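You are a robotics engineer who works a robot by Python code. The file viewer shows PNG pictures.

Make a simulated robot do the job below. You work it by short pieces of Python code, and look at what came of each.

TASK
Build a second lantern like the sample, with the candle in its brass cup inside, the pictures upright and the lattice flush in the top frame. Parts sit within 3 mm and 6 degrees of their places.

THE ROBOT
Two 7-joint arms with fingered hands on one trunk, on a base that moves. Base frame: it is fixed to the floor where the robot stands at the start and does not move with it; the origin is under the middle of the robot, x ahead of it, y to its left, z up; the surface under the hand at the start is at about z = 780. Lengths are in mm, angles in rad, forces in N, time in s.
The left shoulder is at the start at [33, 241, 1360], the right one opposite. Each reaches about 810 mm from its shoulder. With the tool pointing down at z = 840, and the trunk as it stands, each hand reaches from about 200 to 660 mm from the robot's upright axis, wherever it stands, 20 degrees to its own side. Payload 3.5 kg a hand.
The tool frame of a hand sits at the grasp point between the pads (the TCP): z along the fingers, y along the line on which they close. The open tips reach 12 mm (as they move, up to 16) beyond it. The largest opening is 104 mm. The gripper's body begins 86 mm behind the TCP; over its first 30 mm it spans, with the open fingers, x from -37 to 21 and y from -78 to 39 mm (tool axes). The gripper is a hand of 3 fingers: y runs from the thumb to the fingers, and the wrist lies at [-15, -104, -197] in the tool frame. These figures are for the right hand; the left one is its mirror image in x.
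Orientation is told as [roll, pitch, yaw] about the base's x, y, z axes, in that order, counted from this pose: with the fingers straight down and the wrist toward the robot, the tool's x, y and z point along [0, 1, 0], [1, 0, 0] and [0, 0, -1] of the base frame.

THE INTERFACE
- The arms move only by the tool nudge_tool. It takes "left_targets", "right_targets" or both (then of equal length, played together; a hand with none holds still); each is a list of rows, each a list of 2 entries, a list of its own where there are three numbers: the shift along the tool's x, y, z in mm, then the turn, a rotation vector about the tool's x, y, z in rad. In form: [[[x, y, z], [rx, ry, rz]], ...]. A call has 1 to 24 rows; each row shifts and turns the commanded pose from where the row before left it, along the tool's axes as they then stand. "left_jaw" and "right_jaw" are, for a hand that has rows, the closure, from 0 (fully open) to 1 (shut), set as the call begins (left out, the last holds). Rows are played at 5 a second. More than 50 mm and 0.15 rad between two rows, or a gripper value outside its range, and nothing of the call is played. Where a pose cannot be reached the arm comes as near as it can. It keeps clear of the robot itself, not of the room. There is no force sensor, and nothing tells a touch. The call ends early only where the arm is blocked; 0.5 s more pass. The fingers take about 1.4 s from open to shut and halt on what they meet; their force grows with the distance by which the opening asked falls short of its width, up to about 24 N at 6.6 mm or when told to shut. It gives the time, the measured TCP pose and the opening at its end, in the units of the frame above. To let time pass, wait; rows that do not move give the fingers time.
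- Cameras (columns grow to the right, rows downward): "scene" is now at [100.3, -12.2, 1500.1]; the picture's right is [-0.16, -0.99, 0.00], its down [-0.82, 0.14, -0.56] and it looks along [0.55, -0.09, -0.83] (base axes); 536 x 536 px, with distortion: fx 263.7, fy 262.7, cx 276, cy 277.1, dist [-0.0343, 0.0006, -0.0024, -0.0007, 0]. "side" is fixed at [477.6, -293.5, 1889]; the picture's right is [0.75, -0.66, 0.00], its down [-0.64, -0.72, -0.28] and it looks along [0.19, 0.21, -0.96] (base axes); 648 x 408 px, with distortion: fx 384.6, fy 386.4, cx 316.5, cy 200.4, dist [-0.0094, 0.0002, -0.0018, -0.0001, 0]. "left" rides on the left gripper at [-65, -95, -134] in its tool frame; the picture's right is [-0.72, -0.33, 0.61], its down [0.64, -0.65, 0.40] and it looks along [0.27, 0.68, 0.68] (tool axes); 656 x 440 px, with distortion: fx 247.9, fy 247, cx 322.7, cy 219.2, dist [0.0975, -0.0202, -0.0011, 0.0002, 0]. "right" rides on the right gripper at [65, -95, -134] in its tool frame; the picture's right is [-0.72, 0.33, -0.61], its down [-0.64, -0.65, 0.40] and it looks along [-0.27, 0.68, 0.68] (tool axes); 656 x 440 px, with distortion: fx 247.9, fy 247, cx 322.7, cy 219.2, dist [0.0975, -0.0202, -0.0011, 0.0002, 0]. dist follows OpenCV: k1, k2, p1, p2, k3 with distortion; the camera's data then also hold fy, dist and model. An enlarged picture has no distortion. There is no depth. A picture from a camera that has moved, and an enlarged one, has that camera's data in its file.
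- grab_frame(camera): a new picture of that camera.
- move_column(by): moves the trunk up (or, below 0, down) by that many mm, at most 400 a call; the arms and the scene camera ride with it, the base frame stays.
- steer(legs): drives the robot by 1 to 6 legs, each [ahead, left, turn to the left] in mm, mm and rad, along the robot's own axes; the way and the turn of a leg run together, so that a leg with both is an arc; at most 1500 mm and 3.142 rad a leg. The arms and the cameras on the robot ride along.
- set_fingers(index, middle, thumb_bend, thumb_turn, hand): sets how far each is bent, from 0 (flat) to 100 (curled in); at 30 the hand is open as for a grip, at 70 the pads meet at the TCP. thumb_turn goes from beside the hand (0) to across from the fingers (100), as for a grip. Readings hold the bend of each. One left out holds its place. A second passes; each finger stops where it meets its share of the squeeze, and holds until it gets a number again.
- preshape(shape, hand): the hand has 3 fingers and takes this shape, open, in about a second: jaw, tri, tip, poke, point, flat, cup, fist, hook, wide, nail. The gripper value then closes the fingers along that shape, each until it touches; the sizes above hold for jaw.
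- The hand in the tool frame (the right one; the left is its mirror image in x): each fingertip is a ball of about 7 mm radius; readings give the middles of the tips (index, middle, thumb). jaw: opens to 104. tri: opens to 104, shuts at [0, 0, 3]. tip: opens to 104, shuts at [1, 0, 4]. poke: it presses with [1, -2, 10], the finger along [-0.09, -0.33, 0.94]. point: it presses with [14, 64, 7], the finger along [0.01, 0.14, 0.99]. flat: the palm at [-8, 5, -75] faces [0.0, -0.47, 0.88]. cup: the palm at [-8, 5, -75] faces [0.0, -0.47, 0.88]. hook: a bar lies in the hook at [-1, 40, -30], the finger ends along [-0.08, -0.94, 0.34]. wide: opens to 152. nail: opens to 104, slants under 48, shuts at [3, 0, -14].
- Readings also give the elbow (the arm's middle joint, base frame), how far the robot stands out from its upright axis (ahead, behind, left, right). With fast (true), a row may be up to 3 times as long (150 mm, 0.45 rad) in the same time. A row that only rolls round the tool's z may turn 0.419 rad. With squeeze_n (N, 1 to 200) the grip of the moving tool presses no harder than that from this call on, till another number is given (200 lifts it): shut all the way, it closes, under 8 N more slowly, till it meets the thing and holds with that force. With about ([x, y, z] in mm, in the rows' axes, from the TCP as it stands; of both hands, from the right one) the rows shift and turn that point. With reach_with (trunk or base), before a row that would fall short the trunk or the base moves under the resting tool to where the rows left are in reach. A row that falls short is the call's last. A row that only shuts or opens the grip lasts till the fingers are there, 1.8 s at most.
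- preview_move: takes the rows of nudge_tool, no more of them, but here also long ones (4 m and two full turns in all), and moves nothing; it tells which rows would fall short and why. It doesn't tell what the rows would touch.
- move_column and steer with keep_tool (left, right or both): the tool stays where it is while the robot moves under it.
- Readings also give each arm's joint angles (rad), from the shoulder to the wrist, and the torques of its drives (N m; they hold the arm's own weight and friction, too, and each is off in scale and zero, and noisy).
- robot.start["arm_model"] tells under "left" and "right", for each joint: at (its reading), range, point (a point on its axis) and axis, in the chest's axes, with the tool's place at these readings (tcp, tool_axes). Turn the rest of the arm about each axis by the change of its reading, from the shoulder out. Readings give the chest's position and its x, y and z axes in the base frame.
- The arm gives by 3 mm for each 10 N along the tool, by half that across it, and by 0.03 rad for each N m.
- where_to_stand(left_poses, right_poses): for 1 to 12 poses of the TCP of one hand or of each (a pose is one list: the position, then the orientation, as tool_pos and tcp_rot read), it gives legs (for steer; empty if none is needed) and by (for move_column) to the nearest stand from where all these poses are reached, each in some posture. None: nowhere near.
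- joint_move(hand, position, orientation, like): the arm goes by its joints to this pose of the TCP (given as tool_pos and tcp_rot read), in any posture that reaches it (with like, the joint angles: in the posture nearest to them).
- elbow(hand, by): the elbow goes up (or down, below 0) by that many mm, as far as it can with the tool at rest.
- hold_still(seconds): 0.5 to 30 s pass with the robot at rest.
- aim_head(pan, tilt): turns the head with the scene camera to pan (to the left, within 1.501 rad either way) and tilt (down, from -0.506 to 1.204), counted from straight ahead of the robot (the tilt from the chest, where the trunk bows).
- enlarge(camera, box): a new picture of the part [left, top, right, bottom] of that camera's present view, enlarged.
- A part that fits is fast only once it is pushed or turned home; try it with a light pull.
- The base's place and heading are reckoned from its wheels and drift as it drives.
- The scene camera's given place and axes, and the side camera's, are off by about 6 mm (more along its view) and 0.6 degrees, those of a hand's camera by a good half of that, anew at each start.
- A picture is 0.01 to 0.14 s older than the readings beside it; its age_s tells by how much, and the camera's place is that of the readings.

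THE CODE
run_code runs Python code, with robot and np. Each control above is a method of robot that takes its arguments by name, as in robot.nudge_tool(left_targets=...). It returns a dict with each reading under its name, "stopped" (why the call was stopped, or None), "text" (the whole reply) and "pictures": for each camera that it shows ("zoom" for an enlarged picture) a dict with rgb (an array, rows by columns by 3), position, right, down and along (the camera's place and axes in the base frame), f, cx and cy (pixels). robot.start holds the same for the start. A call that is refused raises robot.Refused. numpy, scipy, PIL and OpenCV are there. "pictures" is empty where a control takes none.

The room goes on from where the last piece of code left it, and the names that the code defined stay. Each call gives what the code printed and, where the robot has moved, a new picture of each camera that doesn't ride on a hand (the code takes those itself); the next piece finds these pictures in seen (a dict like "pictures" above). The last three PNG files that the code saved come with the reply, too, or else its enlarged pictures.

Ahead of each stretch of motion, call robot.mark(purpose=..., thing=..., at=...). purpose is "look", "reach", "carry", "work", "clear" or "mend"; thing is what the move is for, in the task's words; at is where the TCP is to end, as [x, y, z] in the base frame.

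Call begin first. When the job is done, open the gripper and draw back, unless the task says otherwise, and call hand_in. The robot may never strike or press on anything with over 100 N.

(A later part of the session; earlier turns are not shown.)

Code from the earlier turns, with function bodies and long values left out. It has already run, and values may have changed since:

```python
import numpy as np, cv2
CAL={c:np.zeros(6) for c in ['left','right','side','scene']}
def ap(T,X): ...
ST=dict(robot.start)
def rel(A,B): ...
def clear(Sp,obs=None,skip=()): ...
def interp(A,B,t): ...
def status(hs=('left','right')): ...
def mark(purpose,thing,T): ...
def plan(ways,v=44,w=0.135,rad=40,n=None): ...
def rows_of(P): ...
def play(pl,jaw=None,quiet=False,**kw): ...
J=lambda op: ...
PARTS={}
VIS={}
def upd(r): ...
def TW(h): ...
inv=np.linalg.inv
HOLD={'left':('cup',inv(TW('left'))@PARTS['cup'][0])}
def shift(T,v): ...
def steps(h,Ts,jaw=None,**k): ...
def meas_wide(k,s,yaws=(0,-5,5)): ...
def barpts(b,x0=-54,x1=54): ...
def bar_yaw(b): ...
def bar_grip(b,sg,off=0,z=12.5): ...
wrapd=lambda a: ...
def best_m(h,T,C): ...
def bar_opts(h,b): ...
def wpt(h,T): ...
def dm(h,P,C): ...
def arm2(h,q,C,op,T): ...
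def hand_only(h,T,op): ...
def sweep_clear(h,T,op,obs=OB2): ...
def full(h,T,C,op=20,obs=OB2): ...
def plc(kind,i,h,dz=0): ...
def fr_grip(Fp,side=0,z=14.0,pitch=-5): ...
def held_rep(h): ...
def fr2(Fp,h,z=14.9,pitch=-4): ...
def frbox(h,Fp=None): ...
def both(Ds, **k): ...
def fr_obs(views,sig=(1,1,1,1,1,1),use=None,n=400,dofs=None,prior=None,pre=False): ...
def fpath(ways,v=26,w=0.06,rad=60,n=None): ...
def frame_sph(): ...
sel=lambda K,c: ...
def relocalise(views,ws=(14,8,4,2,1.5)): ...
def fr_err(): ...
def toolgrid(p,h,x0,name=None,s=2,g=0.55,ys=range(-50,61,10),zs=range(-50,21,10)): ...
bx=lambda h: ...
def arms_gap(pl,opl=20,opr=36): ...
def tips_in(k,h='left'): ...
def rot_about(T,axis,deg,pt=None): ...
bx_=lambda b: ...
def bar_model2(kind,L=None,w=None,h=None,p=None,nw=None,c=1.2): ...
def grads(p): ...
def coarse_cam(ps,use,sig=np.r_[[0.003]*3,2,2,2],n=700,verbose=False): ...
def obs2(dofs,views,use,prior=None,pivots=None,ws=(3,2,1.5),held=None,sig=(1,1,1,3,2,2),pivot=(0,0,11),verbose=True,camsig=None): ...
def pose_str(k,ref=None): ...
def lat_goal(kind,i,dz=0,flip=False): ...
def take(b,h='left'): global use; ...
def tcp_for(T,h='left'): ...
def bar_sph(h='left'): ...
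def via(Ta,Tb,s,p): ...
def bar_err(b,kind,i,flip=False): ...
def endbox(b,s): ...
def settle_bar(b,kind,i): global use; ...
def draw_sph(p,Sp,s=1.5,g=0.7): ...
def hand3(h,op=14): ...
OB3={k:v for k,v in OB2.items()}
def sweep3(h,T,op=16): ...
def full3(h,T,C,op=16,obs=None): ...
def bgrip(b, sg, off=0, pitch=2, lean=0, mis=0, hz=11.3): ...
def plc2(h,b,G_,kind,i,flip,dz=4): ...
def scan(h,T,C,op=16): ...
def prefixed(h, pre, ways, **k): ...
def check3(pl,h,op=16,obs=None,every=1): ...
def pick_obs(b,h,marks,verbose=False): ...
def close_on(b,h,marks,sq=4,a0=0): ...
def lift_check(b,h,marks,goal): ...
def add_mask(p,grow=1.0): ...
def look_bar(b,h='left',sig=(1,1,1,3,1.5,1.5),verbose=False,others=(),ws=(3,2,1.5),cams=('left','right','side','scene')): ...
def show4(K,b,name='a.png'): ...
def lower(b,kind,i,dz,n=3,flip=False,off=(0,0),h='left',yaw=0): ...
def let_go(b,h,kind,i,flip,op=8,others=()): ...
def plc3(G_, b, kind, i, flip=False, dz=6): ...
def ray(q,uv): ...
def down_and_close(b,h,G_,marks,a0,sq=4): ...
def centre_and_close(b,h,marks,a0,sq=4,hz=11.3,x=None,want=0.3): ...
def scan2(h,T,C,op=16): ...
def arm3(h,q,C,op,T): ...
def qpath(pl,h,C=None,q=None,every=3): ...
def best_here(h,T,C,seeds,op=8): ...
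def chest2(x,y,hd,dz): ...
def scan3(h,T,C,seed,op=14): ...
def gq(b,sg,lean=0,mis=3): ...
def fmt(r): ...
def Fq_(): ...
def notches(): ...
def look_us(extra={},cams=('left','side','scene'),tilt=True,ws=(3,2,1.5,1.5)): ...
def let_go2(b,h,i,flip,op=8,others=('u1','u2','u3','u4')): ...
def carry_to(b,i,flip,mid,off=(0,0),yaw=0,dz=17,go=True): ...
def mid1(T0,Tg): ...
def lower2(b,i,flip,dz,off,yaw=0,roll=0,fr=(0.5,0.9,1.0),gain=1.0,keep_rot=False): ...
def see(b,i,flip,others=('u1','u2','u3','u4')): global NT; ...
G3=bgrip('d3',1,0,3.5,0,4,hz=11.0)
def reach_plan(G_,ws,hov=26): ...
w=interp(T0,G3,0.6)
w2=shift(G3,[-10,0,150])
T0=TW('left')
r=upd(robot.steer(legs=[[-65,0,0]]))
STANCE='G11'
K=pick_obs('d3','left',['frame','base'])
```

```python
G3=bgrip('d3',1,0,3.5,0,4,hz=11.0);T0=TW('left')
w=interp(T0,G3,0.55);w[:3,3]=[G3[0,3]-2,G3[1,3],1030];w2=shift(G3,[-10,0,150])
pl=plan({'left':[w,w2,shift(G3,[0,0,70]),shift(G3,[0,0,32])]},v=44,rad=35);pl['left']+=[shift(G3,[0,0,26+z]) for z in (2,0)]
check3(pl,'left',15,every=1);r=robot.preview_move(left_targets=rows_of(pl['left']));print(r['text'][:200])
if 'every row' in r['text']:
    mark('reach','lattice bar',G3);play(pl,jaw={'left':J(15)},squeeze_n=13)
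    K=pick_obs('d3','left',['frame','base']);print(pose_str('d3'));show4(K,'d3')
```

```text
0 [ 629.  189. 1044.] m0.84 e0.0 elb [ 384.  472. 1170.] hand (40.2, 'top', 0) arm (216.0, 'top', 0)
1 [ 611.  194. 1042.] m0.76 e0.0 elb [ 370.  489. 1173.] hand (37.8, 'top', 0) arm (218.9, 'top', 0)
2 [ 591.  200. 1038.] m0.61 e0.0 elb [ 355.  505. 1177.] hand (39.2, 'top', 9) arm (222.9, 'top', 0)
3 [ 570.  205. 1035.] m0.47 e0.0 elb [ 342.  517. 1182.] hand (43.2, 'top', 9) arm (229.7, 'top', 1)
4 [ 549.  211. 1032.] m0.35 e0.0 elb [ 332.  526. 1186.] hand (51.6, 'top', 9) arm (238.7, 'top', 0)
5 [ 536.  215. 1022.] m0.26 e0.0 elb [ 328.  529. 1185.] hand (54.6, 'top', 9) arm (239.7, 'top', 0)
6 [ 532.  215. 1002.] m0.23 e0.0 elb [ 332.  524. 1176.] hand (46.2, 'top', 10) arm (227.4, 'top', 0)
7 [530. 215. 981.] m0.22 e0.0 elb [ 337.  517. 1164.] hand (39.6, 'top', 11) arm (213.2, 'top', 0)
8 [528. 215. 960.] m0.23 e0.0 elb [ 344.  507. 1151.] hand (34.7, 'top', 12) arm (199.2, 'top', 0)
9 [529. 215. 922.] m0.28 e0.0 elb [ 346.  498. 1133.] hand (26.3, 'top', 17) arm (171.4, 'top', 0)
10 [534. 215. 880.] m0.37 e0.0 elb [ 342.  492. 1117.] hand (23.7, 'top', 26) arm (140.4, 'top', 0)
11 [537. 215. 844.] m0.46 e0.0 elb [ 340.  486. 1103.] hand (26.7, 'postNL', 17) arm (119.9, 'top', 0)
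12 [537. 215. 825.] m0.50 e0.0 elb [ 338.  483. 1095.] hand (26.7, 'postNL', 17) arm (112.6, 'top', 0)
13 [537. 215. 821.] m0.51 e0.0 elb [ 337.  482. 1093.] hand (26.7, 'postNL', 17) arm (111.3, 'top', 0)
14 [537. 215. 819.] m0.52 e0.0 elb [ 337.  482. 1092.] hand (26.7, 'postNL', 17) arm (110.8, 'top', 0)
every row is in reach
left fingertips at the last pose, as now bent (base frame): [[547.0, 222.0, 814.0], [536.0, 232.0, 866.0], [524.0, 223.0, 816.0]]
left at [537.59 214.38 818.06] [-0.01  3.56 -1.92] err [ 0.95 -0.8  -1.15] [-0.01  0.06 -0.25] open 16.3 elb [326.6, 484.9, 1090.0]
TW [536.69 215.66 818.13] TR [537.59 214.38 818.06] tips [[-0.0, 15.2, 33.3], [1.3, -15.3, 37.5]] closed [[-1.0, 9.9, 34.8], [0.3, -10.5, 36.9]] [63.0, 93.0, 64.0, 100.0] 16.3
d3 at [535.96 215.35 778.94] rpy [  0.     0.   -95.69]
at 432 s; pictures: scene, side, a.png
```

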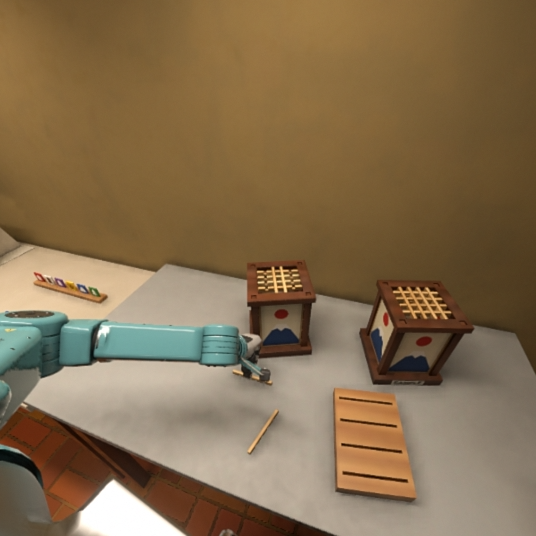

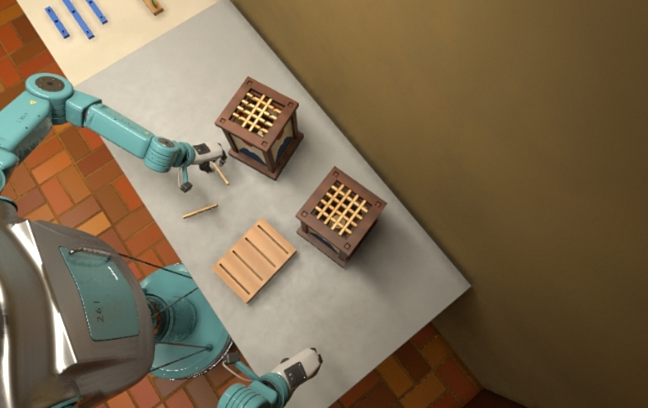

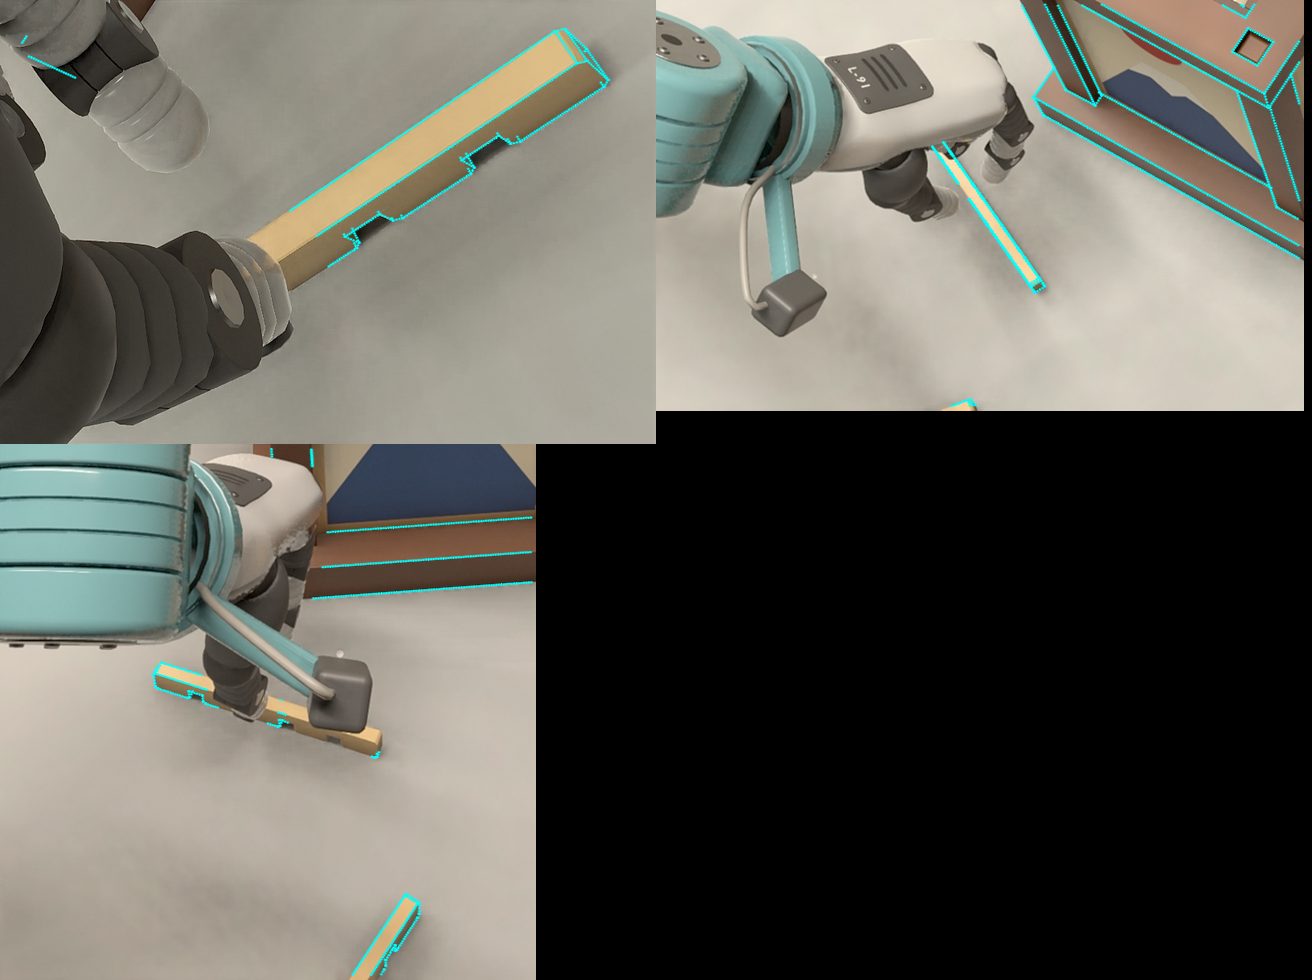

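```python
G3=bgrip('d3',1,0,3.5,0,4,hz=11.0)
K,ok=down_and_close('d3','left',G3,['frame','base'],a0=-4);print(ok)
if ok: K=lift_check('d3','left',['frame','base'],lat_goal('d',0,5,True))
show4(K,'d3')
```

```text
left at [537.3  214.98 794.06] [ 0.16  3.15 -1.34] err [ 0.74 -0.35  0.85] [ 0.15 -0.35  0.33] open 16.3 elb [328.7, 481.9, 1076.9]
TW [537.4  215.62 793.52] TR [537.3  214.98 794.06] tips [[-0.3, 15.8, 8.9], [1.4, -14.7, 12.7]] closed [[-1.2, 10.5, 10.3], [0.4, -9.9, 12.2]] [63.0, 93.0, 64.0, 100.0] 16.3
offset toward the index 0.33, mean height 11.22
left opening 2.1 tips [[-1.5, 6.5, 4.6], [8.6, -3.1, -51.2], [-0.3, -9.7, 2.9]] bend [69.0, 96.0, 68.0, 100.0] t 433.9
d3 at [ 0.89 -0.63  0.72] rpy [-5.14 -0.96 -0.23] [[-0.5, 7.1, 9.2], [-0.4, -9.2, 10.3]]
True
left at [537.28 213.78 805.56] [ 0.16  3.15 -1.34] err [ 0.12 -2.17  0.41] [0.04 0.07 0.29] open 0.0 elb [327.8, 480.2, 1080.5]
d3 at [534.76 213.8  790.32] rpy [ -5.    -0.28 -97.23] [[-0.4, 7.7, 9.7], [-0.0, -8.6, 10.9]] change in hand [-0.41 -0.49 -0.54] [ 0.16  0.81 -1.06] 0.0
at 435 s; pictures: scene, side, a.png
```

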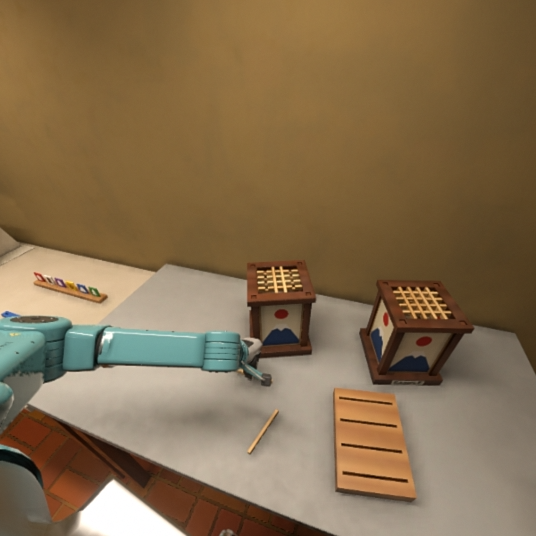

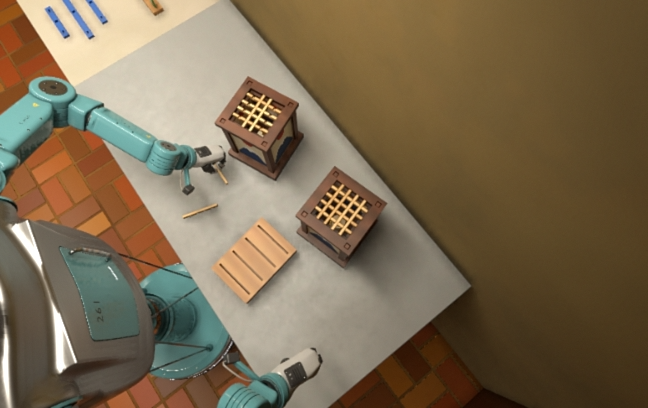

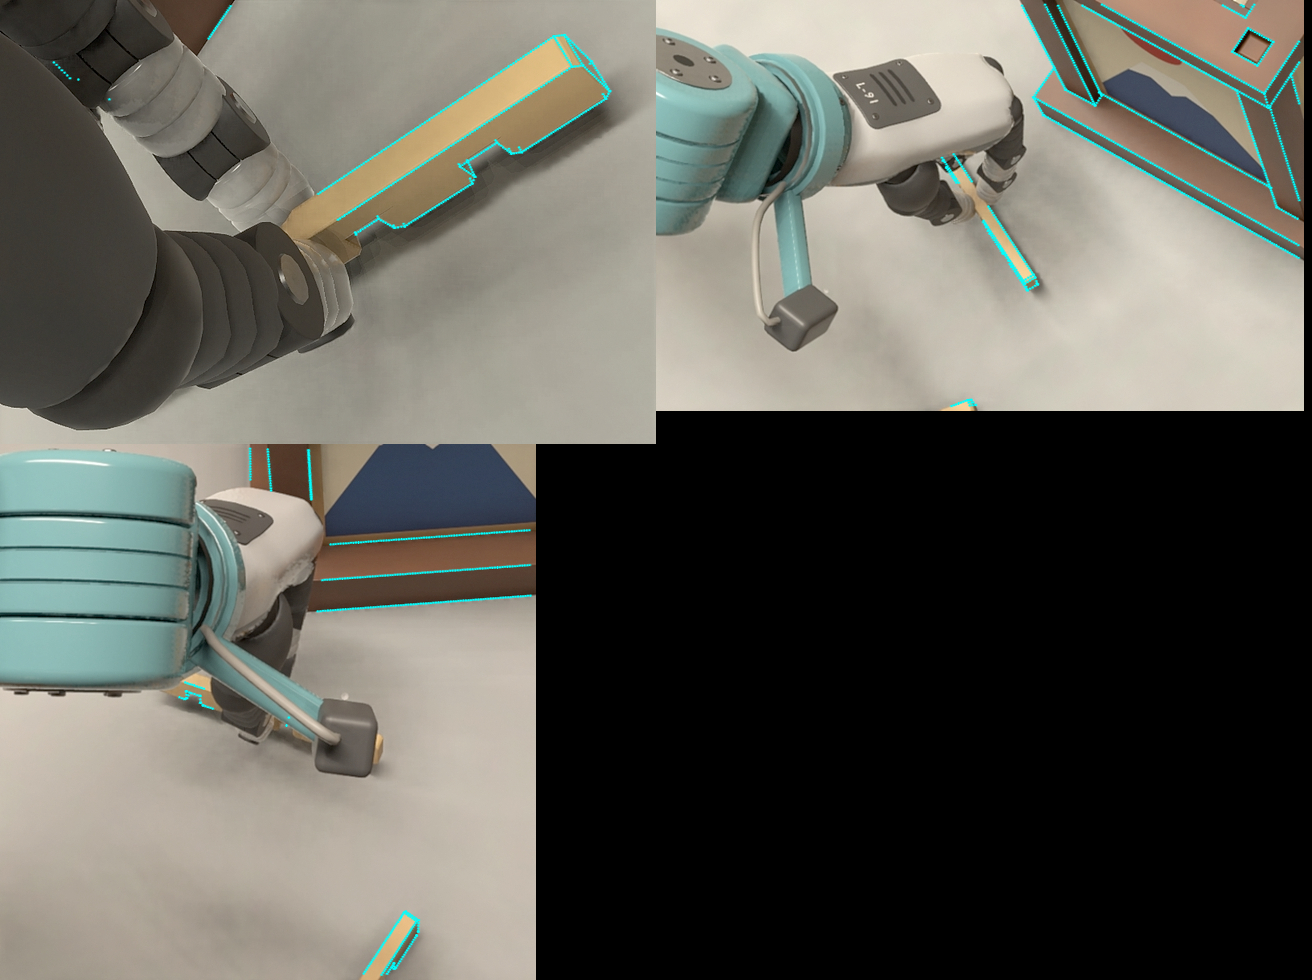

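```python
def mid3(T0,Tg):
    w=interp(T0,Tg,0.2);w[:3,3]=[T0[0,3]+2,T0[1,3]-4,1042];return [shift(T0,[-10,0,150]),w]
pl,ok=carry_to('d3',0,True,mid3,off=(0.05,0.5))
Sp0=bar_sph('left');cl=[]
for T in pl['left'][1:-6]:
    Sp=Sp0.copy();Sp[:,:3]=ap(T,Sp[:,:3]);H=hand3('left',8);H[:,:3]=ap(T,H[:,:3]);cl.append(min(clear(Sp,skip=('table',))[0],clear(H,OB3)[0]))
print(np.round(cl))
if ok and min(cl)>15:
    play(pl);PARTS['d3'][0]=TW('left')@HOLD['left'][1]
    K=look_bar('d3','left',ws=(4,2,1.5),cams=('left','side','scene'));K=see('d3',0,True)
```

```text
49:base 65:postNL 68:postNL 70:postNL 56:top 51:top 43:top 34:top 32:top 31:top 30:top 29:top 26:top 11:top 7:top 4:top 4:top
0 [536. 215. 823.] m0.50 e0.0 elb [ 334.  482. 1089.] hand (28.1, 'postNL', 17) arm (114.0, 'top', 0)
3 [528. 215. 942.] m0.25 e0.0 elb [ 347.  498. 1134.] hand (33.0, 'top', 17) arm (187.0, 'top', 0)
6 [ 557.  204. 1041.] m0.32 e0.0 elb [ 359.  502. 1176.] hand (53.6, 'top', 9) arm (247.1, 'top', 3)
9 [ 634.  178. 1037.] m0.76 e0.0 elb [ 389.  467. 1170.] hand (33.8, 'top', 0) arm (210.1, 'top', 3)
12 [ 706.  152. 1031.] m0.79 e0.0 elb [ 432.  391. 1173.] hand (27.7, 'top', 0) arm (188.0, 'top', 6)
15 [ 711.  150. 1010.] m0.82 e0.0 elb [ 433.  383. 1165.] hand (6.1, 'top', 0) arm (169.7, 'top', 6)
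16 [ 711.  150. 1009.] m0.82 e0.0 elb [ 433.  383. 1164.] hand (5.3, 'top', 0) arm (169.0, 'top', 6)
every row is in reach
left fingertips at the last pose, as now bent (base frame): [[715.0, 156.0, 1006.0], [719.0, 171.0, 1064.0], [709.0, 172.0, 1006.0]] 18
[28. 30. 26. 33. 40. 52. 43. 34. 33. 32. 30.]
left at [ 711.81  149.84 1008.27] [ -0.41  -1.67 -65.74] err [ 0.65 -0.35 -0.55] [0.08 0.36 0.64] open 0.5 elb [430.5, 383.0, 1158.2]
d3 vs slot: bottom centre [-0.49  1.14 18.  ] rpy [-1.09 -0.13  2.43] ends [[-54.04, -1.14, 17.88], [53.05, 3.41, 18.12]]
[[-0.5, 7.3, 10.1], [0.4, -9.1, 10.8]] [68.0, 98.0, 69.0, 100.0]
upper slot 0 dx [ 0.25  0.2   0.34 -0.44] dy [-0.54 -0.55 -0.57 -0.36]
upper slot 1 dx [0.3  0.31 0.3  0.17] dy [-0.54 -0.55 -0.57 -0.37]
upper slot 2 dx [0.34 0.41 0.26 0.79] dy [-0.54 -0.55 -0.57 -0.38]
upper slot 3 dx [0.39 0.51 0.22 1.4 ] dy [-0.54 -0.55 -0.57 -0.39]
at 438 s; pictures: scene, side, a.png
```

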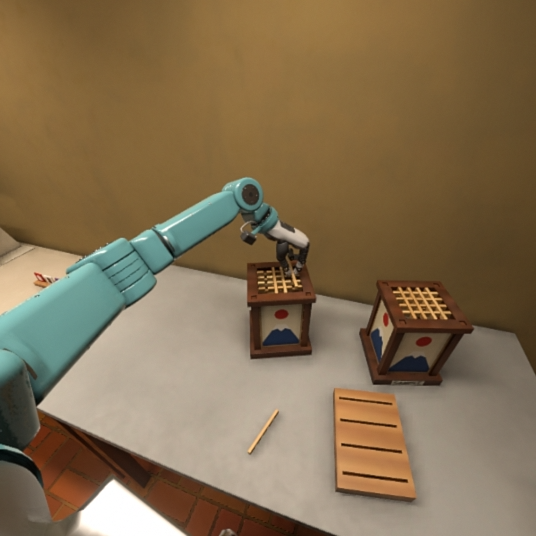

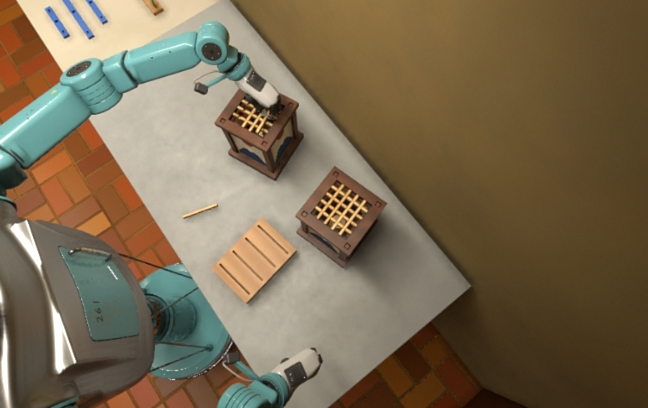

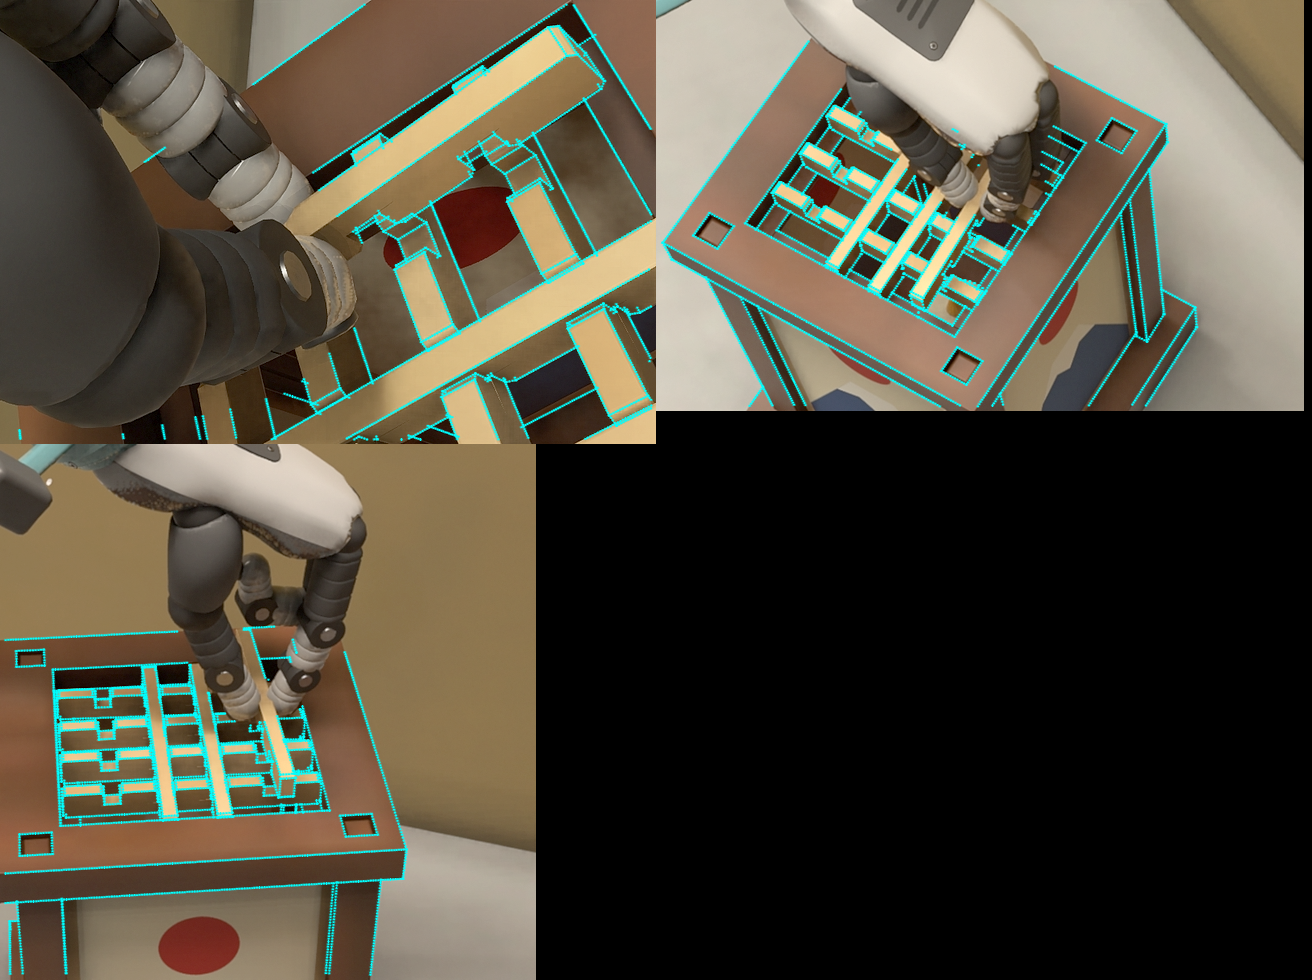

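```python
lower2('d3',0,True,13,(0.0,0.45),0.15,-0.8,fr=(0.35,0.75,0.95,1.0))
K=see('d3',0,True)
```

```text
left at [ 710.62  150.36 1004.37] [ -0.41  -2.19 -68.32] err [-0.89 -0.21 -0.64] [-0.28  0.1  -0.25] open 0.5 elb [427.3, 379.3, 1157.1]
d3 vs slot: bottom centre [ 0.47  0.35 13.52] rpy [-0.59 -0.12 -0.03] ends [[-53.12, 0.37, 13.41], [54.07, 0.33, 13.64]]
[[-0.5, 7.3, 10.0], [0.4, -9.1, 10.7]] [68.0, 98.0, 69.0, 100.0]
upper slot 0 dx [ 0.26  0.16  0.32 -0.43] dy [-0.59 -0.6  -0.59 -0.39]
upper slot 1 dx [0.29 0.27 0.28 0.17] dy [-0.59 -0.6  -0.59 -0.4 ]
upper slot 2 dx [0.32 0.38 0.23 0.77] dy [-0.59 -0.6  -0.59 -0.41]
upper slot 3 dx [0.36 0.49 0.18 1.37] dy [-0.59 -0.6  -0.59 -0.42]
at 439 s; pictures: scene, side, a.png
```

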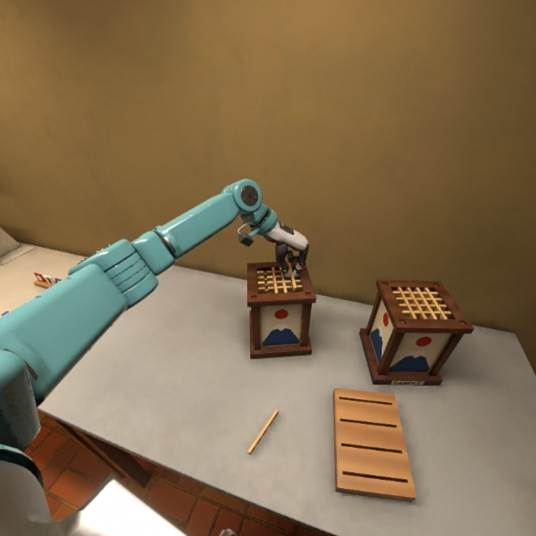

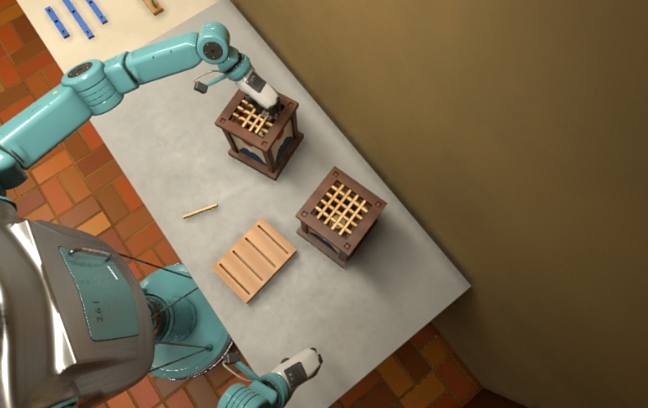

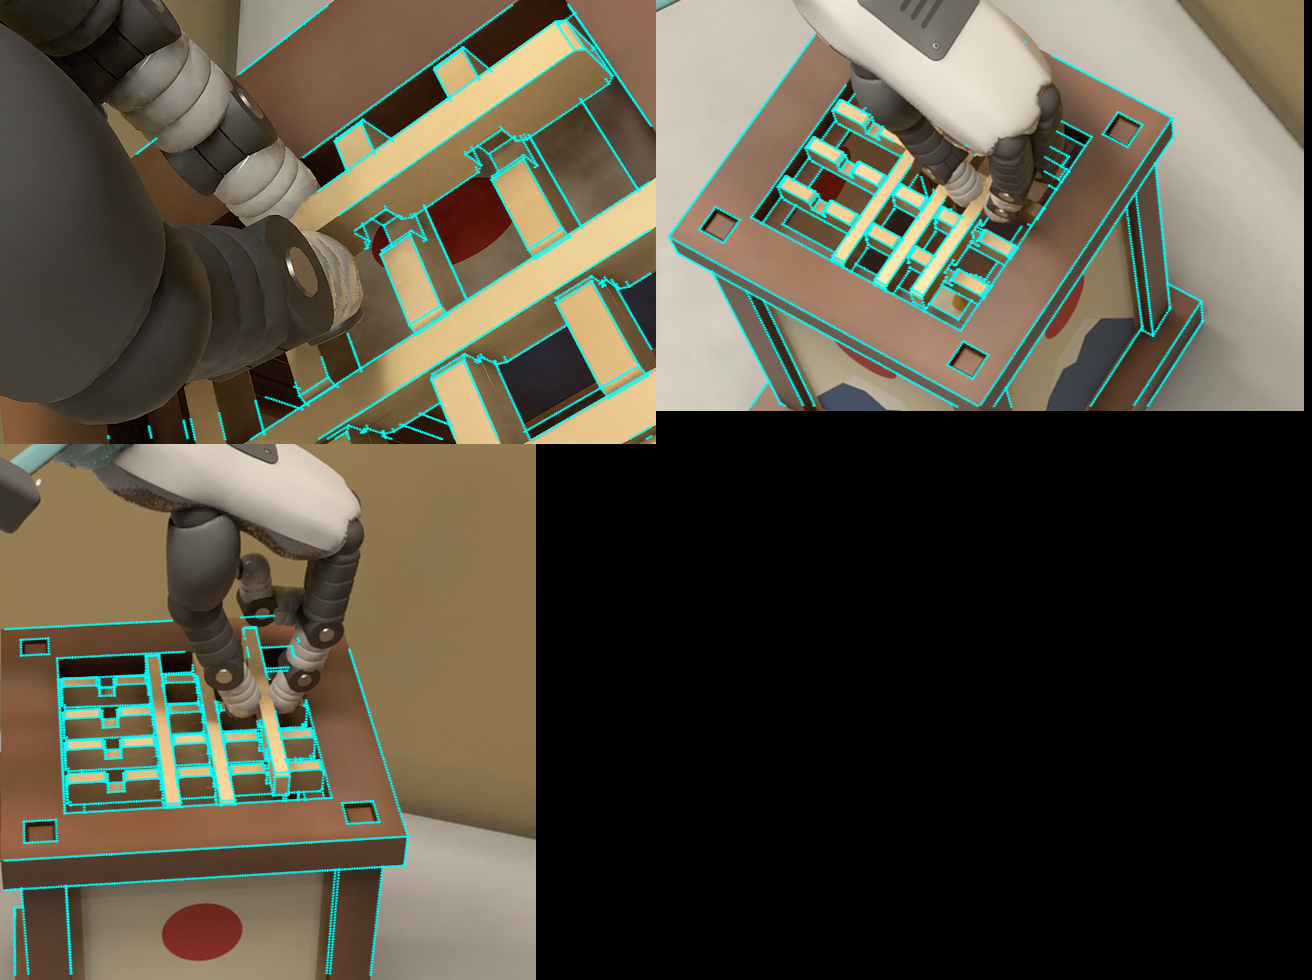

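```python
lower2('d3',0,True,6.3,(0.08,0.45),keep_rot=True,fr=(0.25,0.6,0.9,1.0))
K=see('d3',0,True)
```

```text
left at [711.94 151.23 998.17] [ -0.47  -2.19 -68.32] err [ 0.47  0.67 -0.08] [-0.08  0.05 -0.01] open 0.5 elb [430.2, 381.5, 1156.4]
d3 vs slot: bottom centre [-0.35  0.29  6.89] rpy [-0.8   0.96  0.9 ] ends [[-53.93, -0.56, 7.79], [53.23, 1.13, 5.99]]
[[-0.5, 7.4, 10.1], [0.1, -9.1, 10.7]] [68.0, 98.0, 69.0, 100.0]
upper slot 0 dx [0.28 0.17 0.31 0.23] dy [-0.65 -0.65 -0.61 -0.44]
upper slot 1 dx [0.31 0.28 0.29 0.54] dy [-0.65 -0.65 -0.61 -0.44]
upper slot 2 dx [0.34 0.4  0.26 0.85] dy [-0.65 -0.65 -0.61 -0.44]
upper slot 3 dx [0.37 0.51 0.23 1.16] dy [-0.65 -0.65 -0.61 -0.45]
at 440 s; pictures: scene, side, a.png
```

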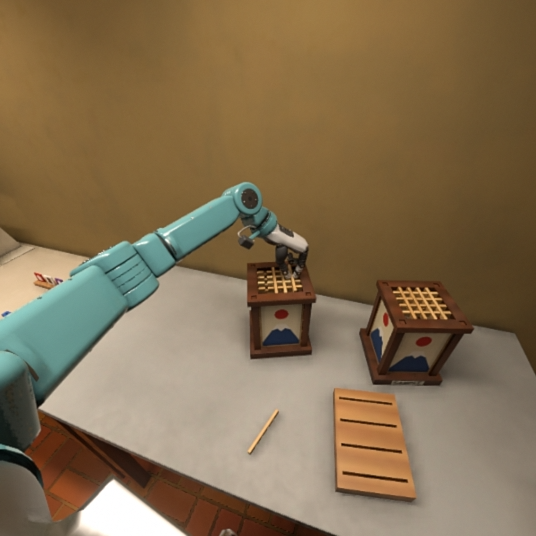

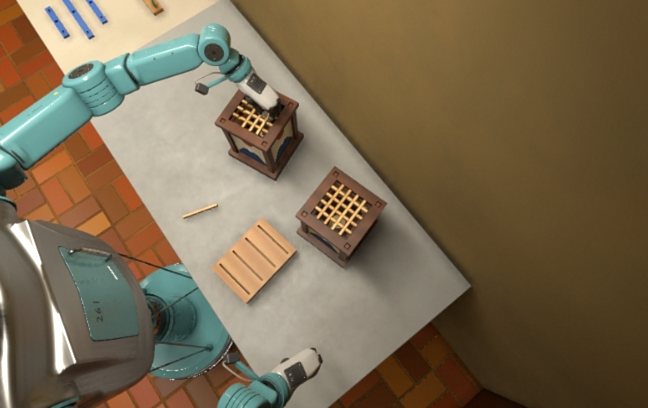

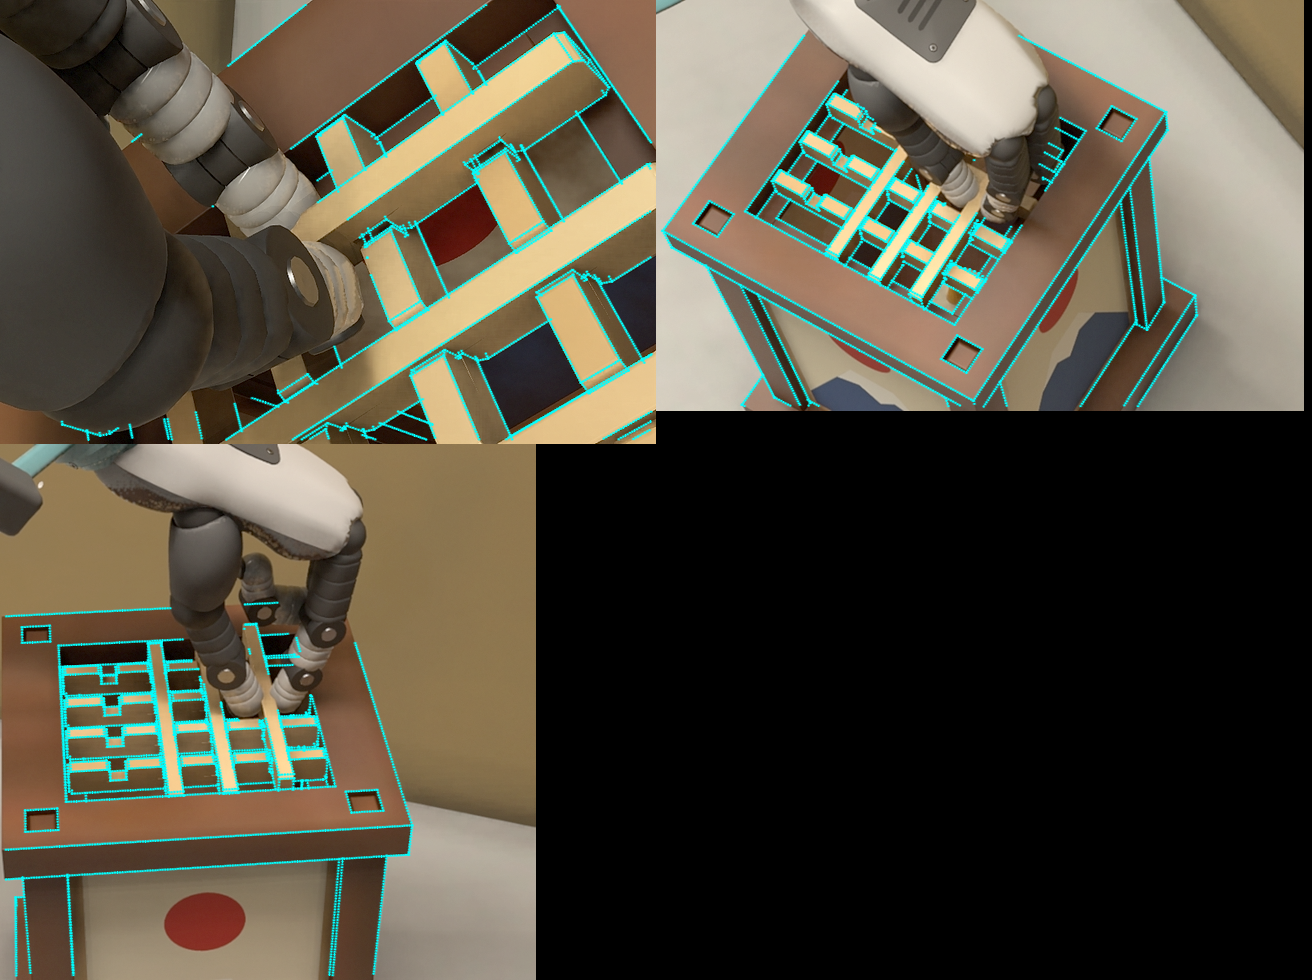

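```python
lower2('d3',0,True,5.6,(-0.25,0.55),keep_rot=True,fr=(0.7,1.0))
K=see('d3',0,True);M=inv(lat_goal('d',0,0,True))@PARTS['d3'][0]
if M[2,3]<6.5 and abs(M[0,3]+0.25)<0.7 and abs(M[1,3]-0.55)<0.7:
    K=let_go2('d3','left',0,True,op=8,others=('u1','u2','u3','u4','d1'));show4(K,'d3')
```

```text
left at [712.03 150.43 995.87] [ -0.47  -2.19 -68.32] err [ 0.3  -0.1  -1.73] [-0.12  0.   -0.04] open 0.5 elb [427.0, 378.4, 1157.9]
d3 vs slot: bottom centre [-0.39 -0.21  4.96] rpy [-0.69  1.11  0.85] ends [[-53.97, -1.0, 5.99], [53.19, 0.59, 3.92]]
[[-0.5, 7.4, 10.0], [0.1, -9.0, 10.7]] [68.0, 98.0, 69.0, 100.0]
upper slot 0 dx [0.27 0.23 0.27 0.25] dy [-0.64 -0.57 -0.59 -0.43]
upper slot 1 dx [0.3  0.31 0.25 0.54] dy [-0.64 -0.57 -0.59 -0.44]
upper slot 2 dx [0.33 0.4  0.23 0.83] dy [-0.64 -0.57 -0.59 -0.44]
upper slot 3 dx [0.36 0.49 0.21 1.12] dy [-0.64 -0.57 -0.59 -0.44]
at 441 s; pictures: scene, side, a.png
```

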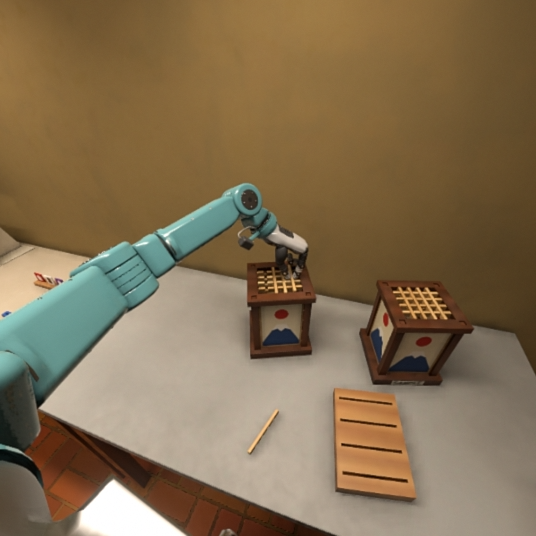

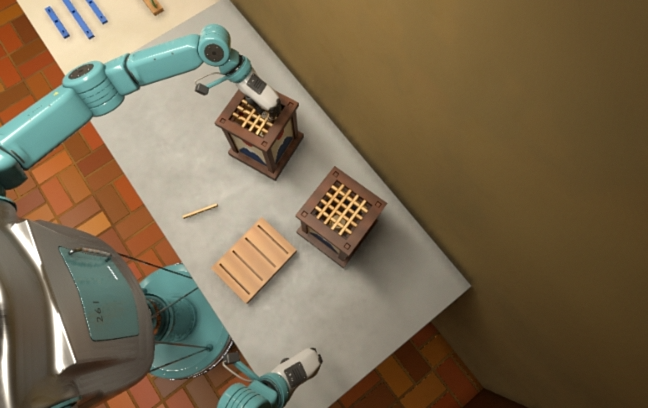

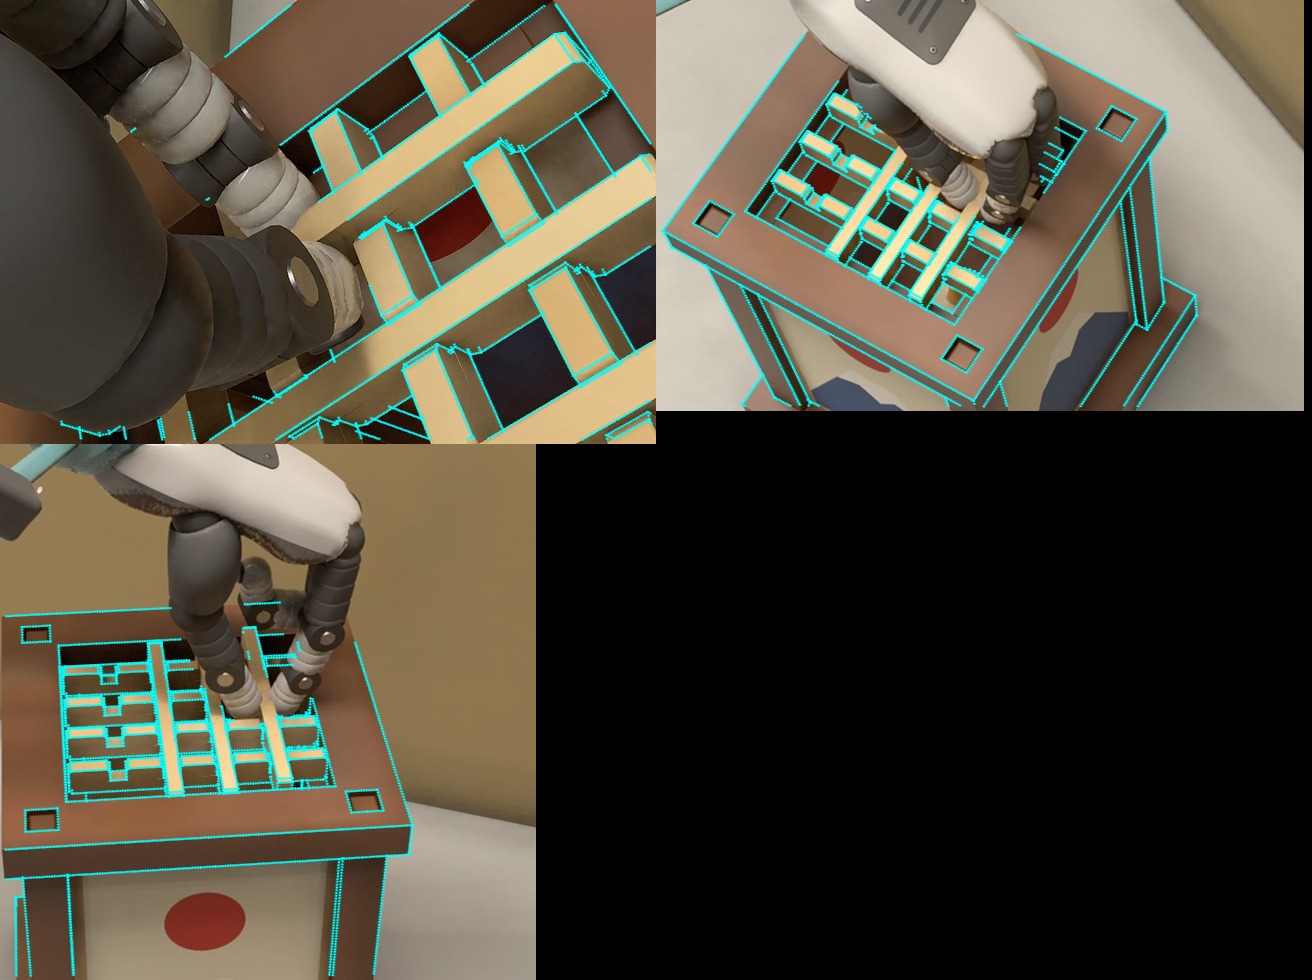

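```python
K=let_go2('d3','left',0,True,op=8,others=('u1','u2','u3','u4','d1'));bar_err('d1','d',1,False);show4(K,'d3')
```

```text
[[-0.6, 10.2, 4.8], [7.5, -4.0, -52.5], [-1.3, -12.7, 3.0]] [66.0, 96.0, 67.0, 100.0] 6.1 442.3
d3 vs slot: bottom centre [-0.29 -0.15  0.34] rpy [0.61 0.25 0.18] ends [[-53.88, -0.32, 0.57], [53.31, 0.01, 0.11]]
[[-1.8, 11.3, 14.0], [0.3, -11.5, 15.2]]
upper slot 0 dx [0.28 0.3  0.34 0.38] dy [0.3  0.26 0.26 0.22]
upper slot 1 dx [0.31 0.34 0.3  0.58] dy [0.3  0.26 0.26 0.22]
upper slot 2 dx [0.35 0.39 0.25 0.78] dy [0.3  0.26 0.26 0.22]
upper slot 3 dx [0.38 0.43 0.21 0.98] dy [0.3  0.26 0.26 0.22]
d1 vs slot: bottom centre [0.16 0.23 0.  ] rpy [0.   0.   0.11] ends [[-53.44, 0.13, 0.0], [53.75, 0.33, 0.0]]
at 442 s; pictures: scene, side, a.png
```

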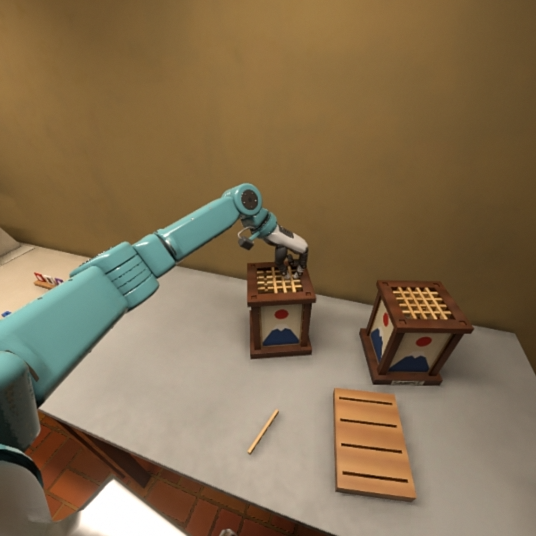

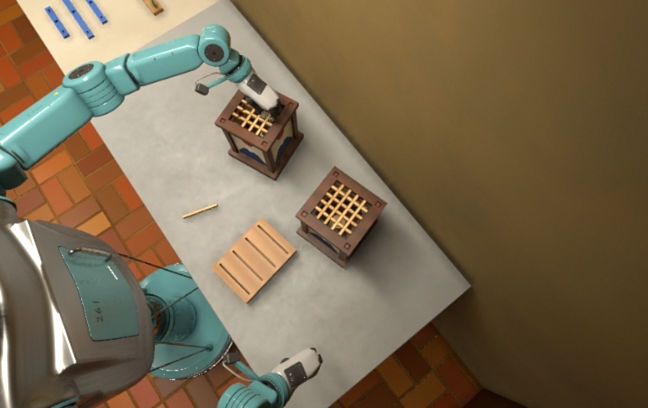

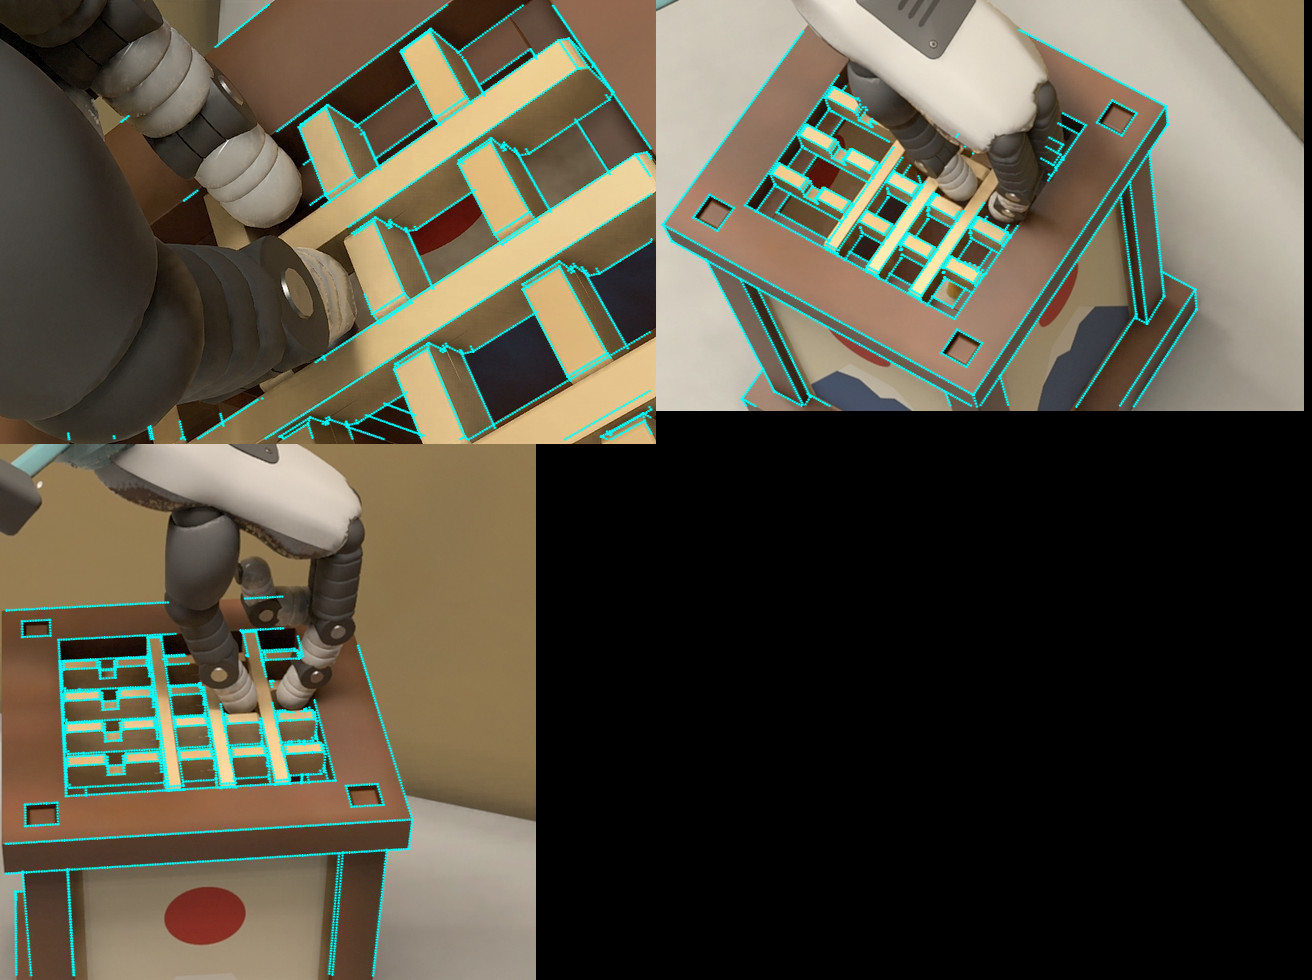

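```python
settle_bar('d3','d',0);settle_bar('d1','d',1)
G4=bgrip('d4',-1,0,3.5,0,4,hz=11.0);T0=TW('left');Lf=lat_goal('d',0)[:3,:3]
pre=[shift(T0,Lf@[0,-0.8,z]) for z in (4,14)]
w=interp(T0,G4,0.45);w[2,3]=1036;w[:3,:3]=interp(T0,G4,0.3)[:3,:3]
w2=shift(G4,[10,0,120])
pl=prefixed('left',pre,{'left':[shift(T0,[0,0,48]),w,w2,shift(G4,[0,0,66]),shift(G4,[0,0,32])]},v=44,rad=35);pl['left']+=[shift(G4,[0,0,26+z]) for z in (2,0)]
check3(pl,'left',15,every=1);r=robot.preview_move(left_targets=rows_of(pl['left'])+[rel(pl['left'][-1],G4)]);print(r['text'][:200])
```

```text
0 [ 712.  150. 1001.] m0.78 e0.0 elb [ 433.  374. 1157.] hand (-3.1, 'top', 0) arm (160.0, 'top', 6)
1 [ 712.  150. 1011.] m0.77 e0.0 elb [ 434.  374. 1162.] hand (6.9, 'top', 0) arm (168.0, 'top', 6)
2 [ 712.  151. 1029.] m0.74 e0.0 elb [ 436.  375. 1170.] hand (25.5, 'top', 0) arm (182.4, 'top', 7)
3 [ 683.  151. 1043.] m0.71 e0.0 elb [ 427.  398. 1168.] hand (39.0, 'top', 0) arm (195.2, 'top', 7)
4 [ 642.  151. 1040.] m0.71 e0.0 elb [ 413.  424. 1160.] hand (36.6, 'top', 0) arm (198.2, 'top', 6)
5 [ 601.  151. 1037.] m0.71 e0.0 elb [ 399.  445. 1156.] hand (38.5, 'top', 0) arm (201.3, 'top', 5)
6 [ 562.  151. 1022.] m0.73 e0.0 elb [ 386.  461. 1150.] hand (53.5, 'top', 0) arm (192.6, 'top', 0)
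7 [530. 151. 996.] m0.64 e0.0 elb [ 375.  471. 1141.] hand (75.6, 'top', 1) arm (171.7, 'top', 0)
8 [498. 151. 970.] m0.56 e0.0 elb [ 364.  479. 1133.] hand (99.4, 'top', 4) arm (153.5, 'top', 0)
9 [466. 151. 945.] m0.49 e0.0 elb [ 355.  484. 1125.] hand (120.8, 'top', 31) arm (140.0, 'top', 0)
10 [436. 151. 916.] m0.44 e0.0 elb [ 347.  487. 1116.] hand (126.0, 'top', 31) arm (130.4, 'top', 0)
11 [420. 151. 879.] m0.45 e0.0 elb [ 339.  486. 1102.] hand (123.8, 'top', 32) arm (114.6, 'top', 0)
12 [417. 151. 844.] m0.51 e0.0 elb [ 334.  482. 1090.] hand (117.7, 'top', 33) arm (101.4, 'top', 0)
13 [417. 151. 825.] m0.55 e0.0 elb [ 331.  479. 1082.] hand (112.1, 'top', 34) arm (95.9, 'top', 0)
14 [417. 151. 821.] m0.56 e0.0 elb [ 331.  478. 1081.] hand (111.1, 'top', 34) arm (95.0, 'top', 0)
15 [417. 151. 819.] m0.57 e0.0 elb [ 330.  477. 1080.] hand (110.6, 'top', 34) arm (94.7, 'top', 0)
every row is in reach
left fingertips at the last pose, as now bent (base frame): [[415.0, 146.0, 786.0], [426.0, 155.0, 844.0], [421.0, 168.0, 790.0]]
at 442 s; pictures: scene, side
```

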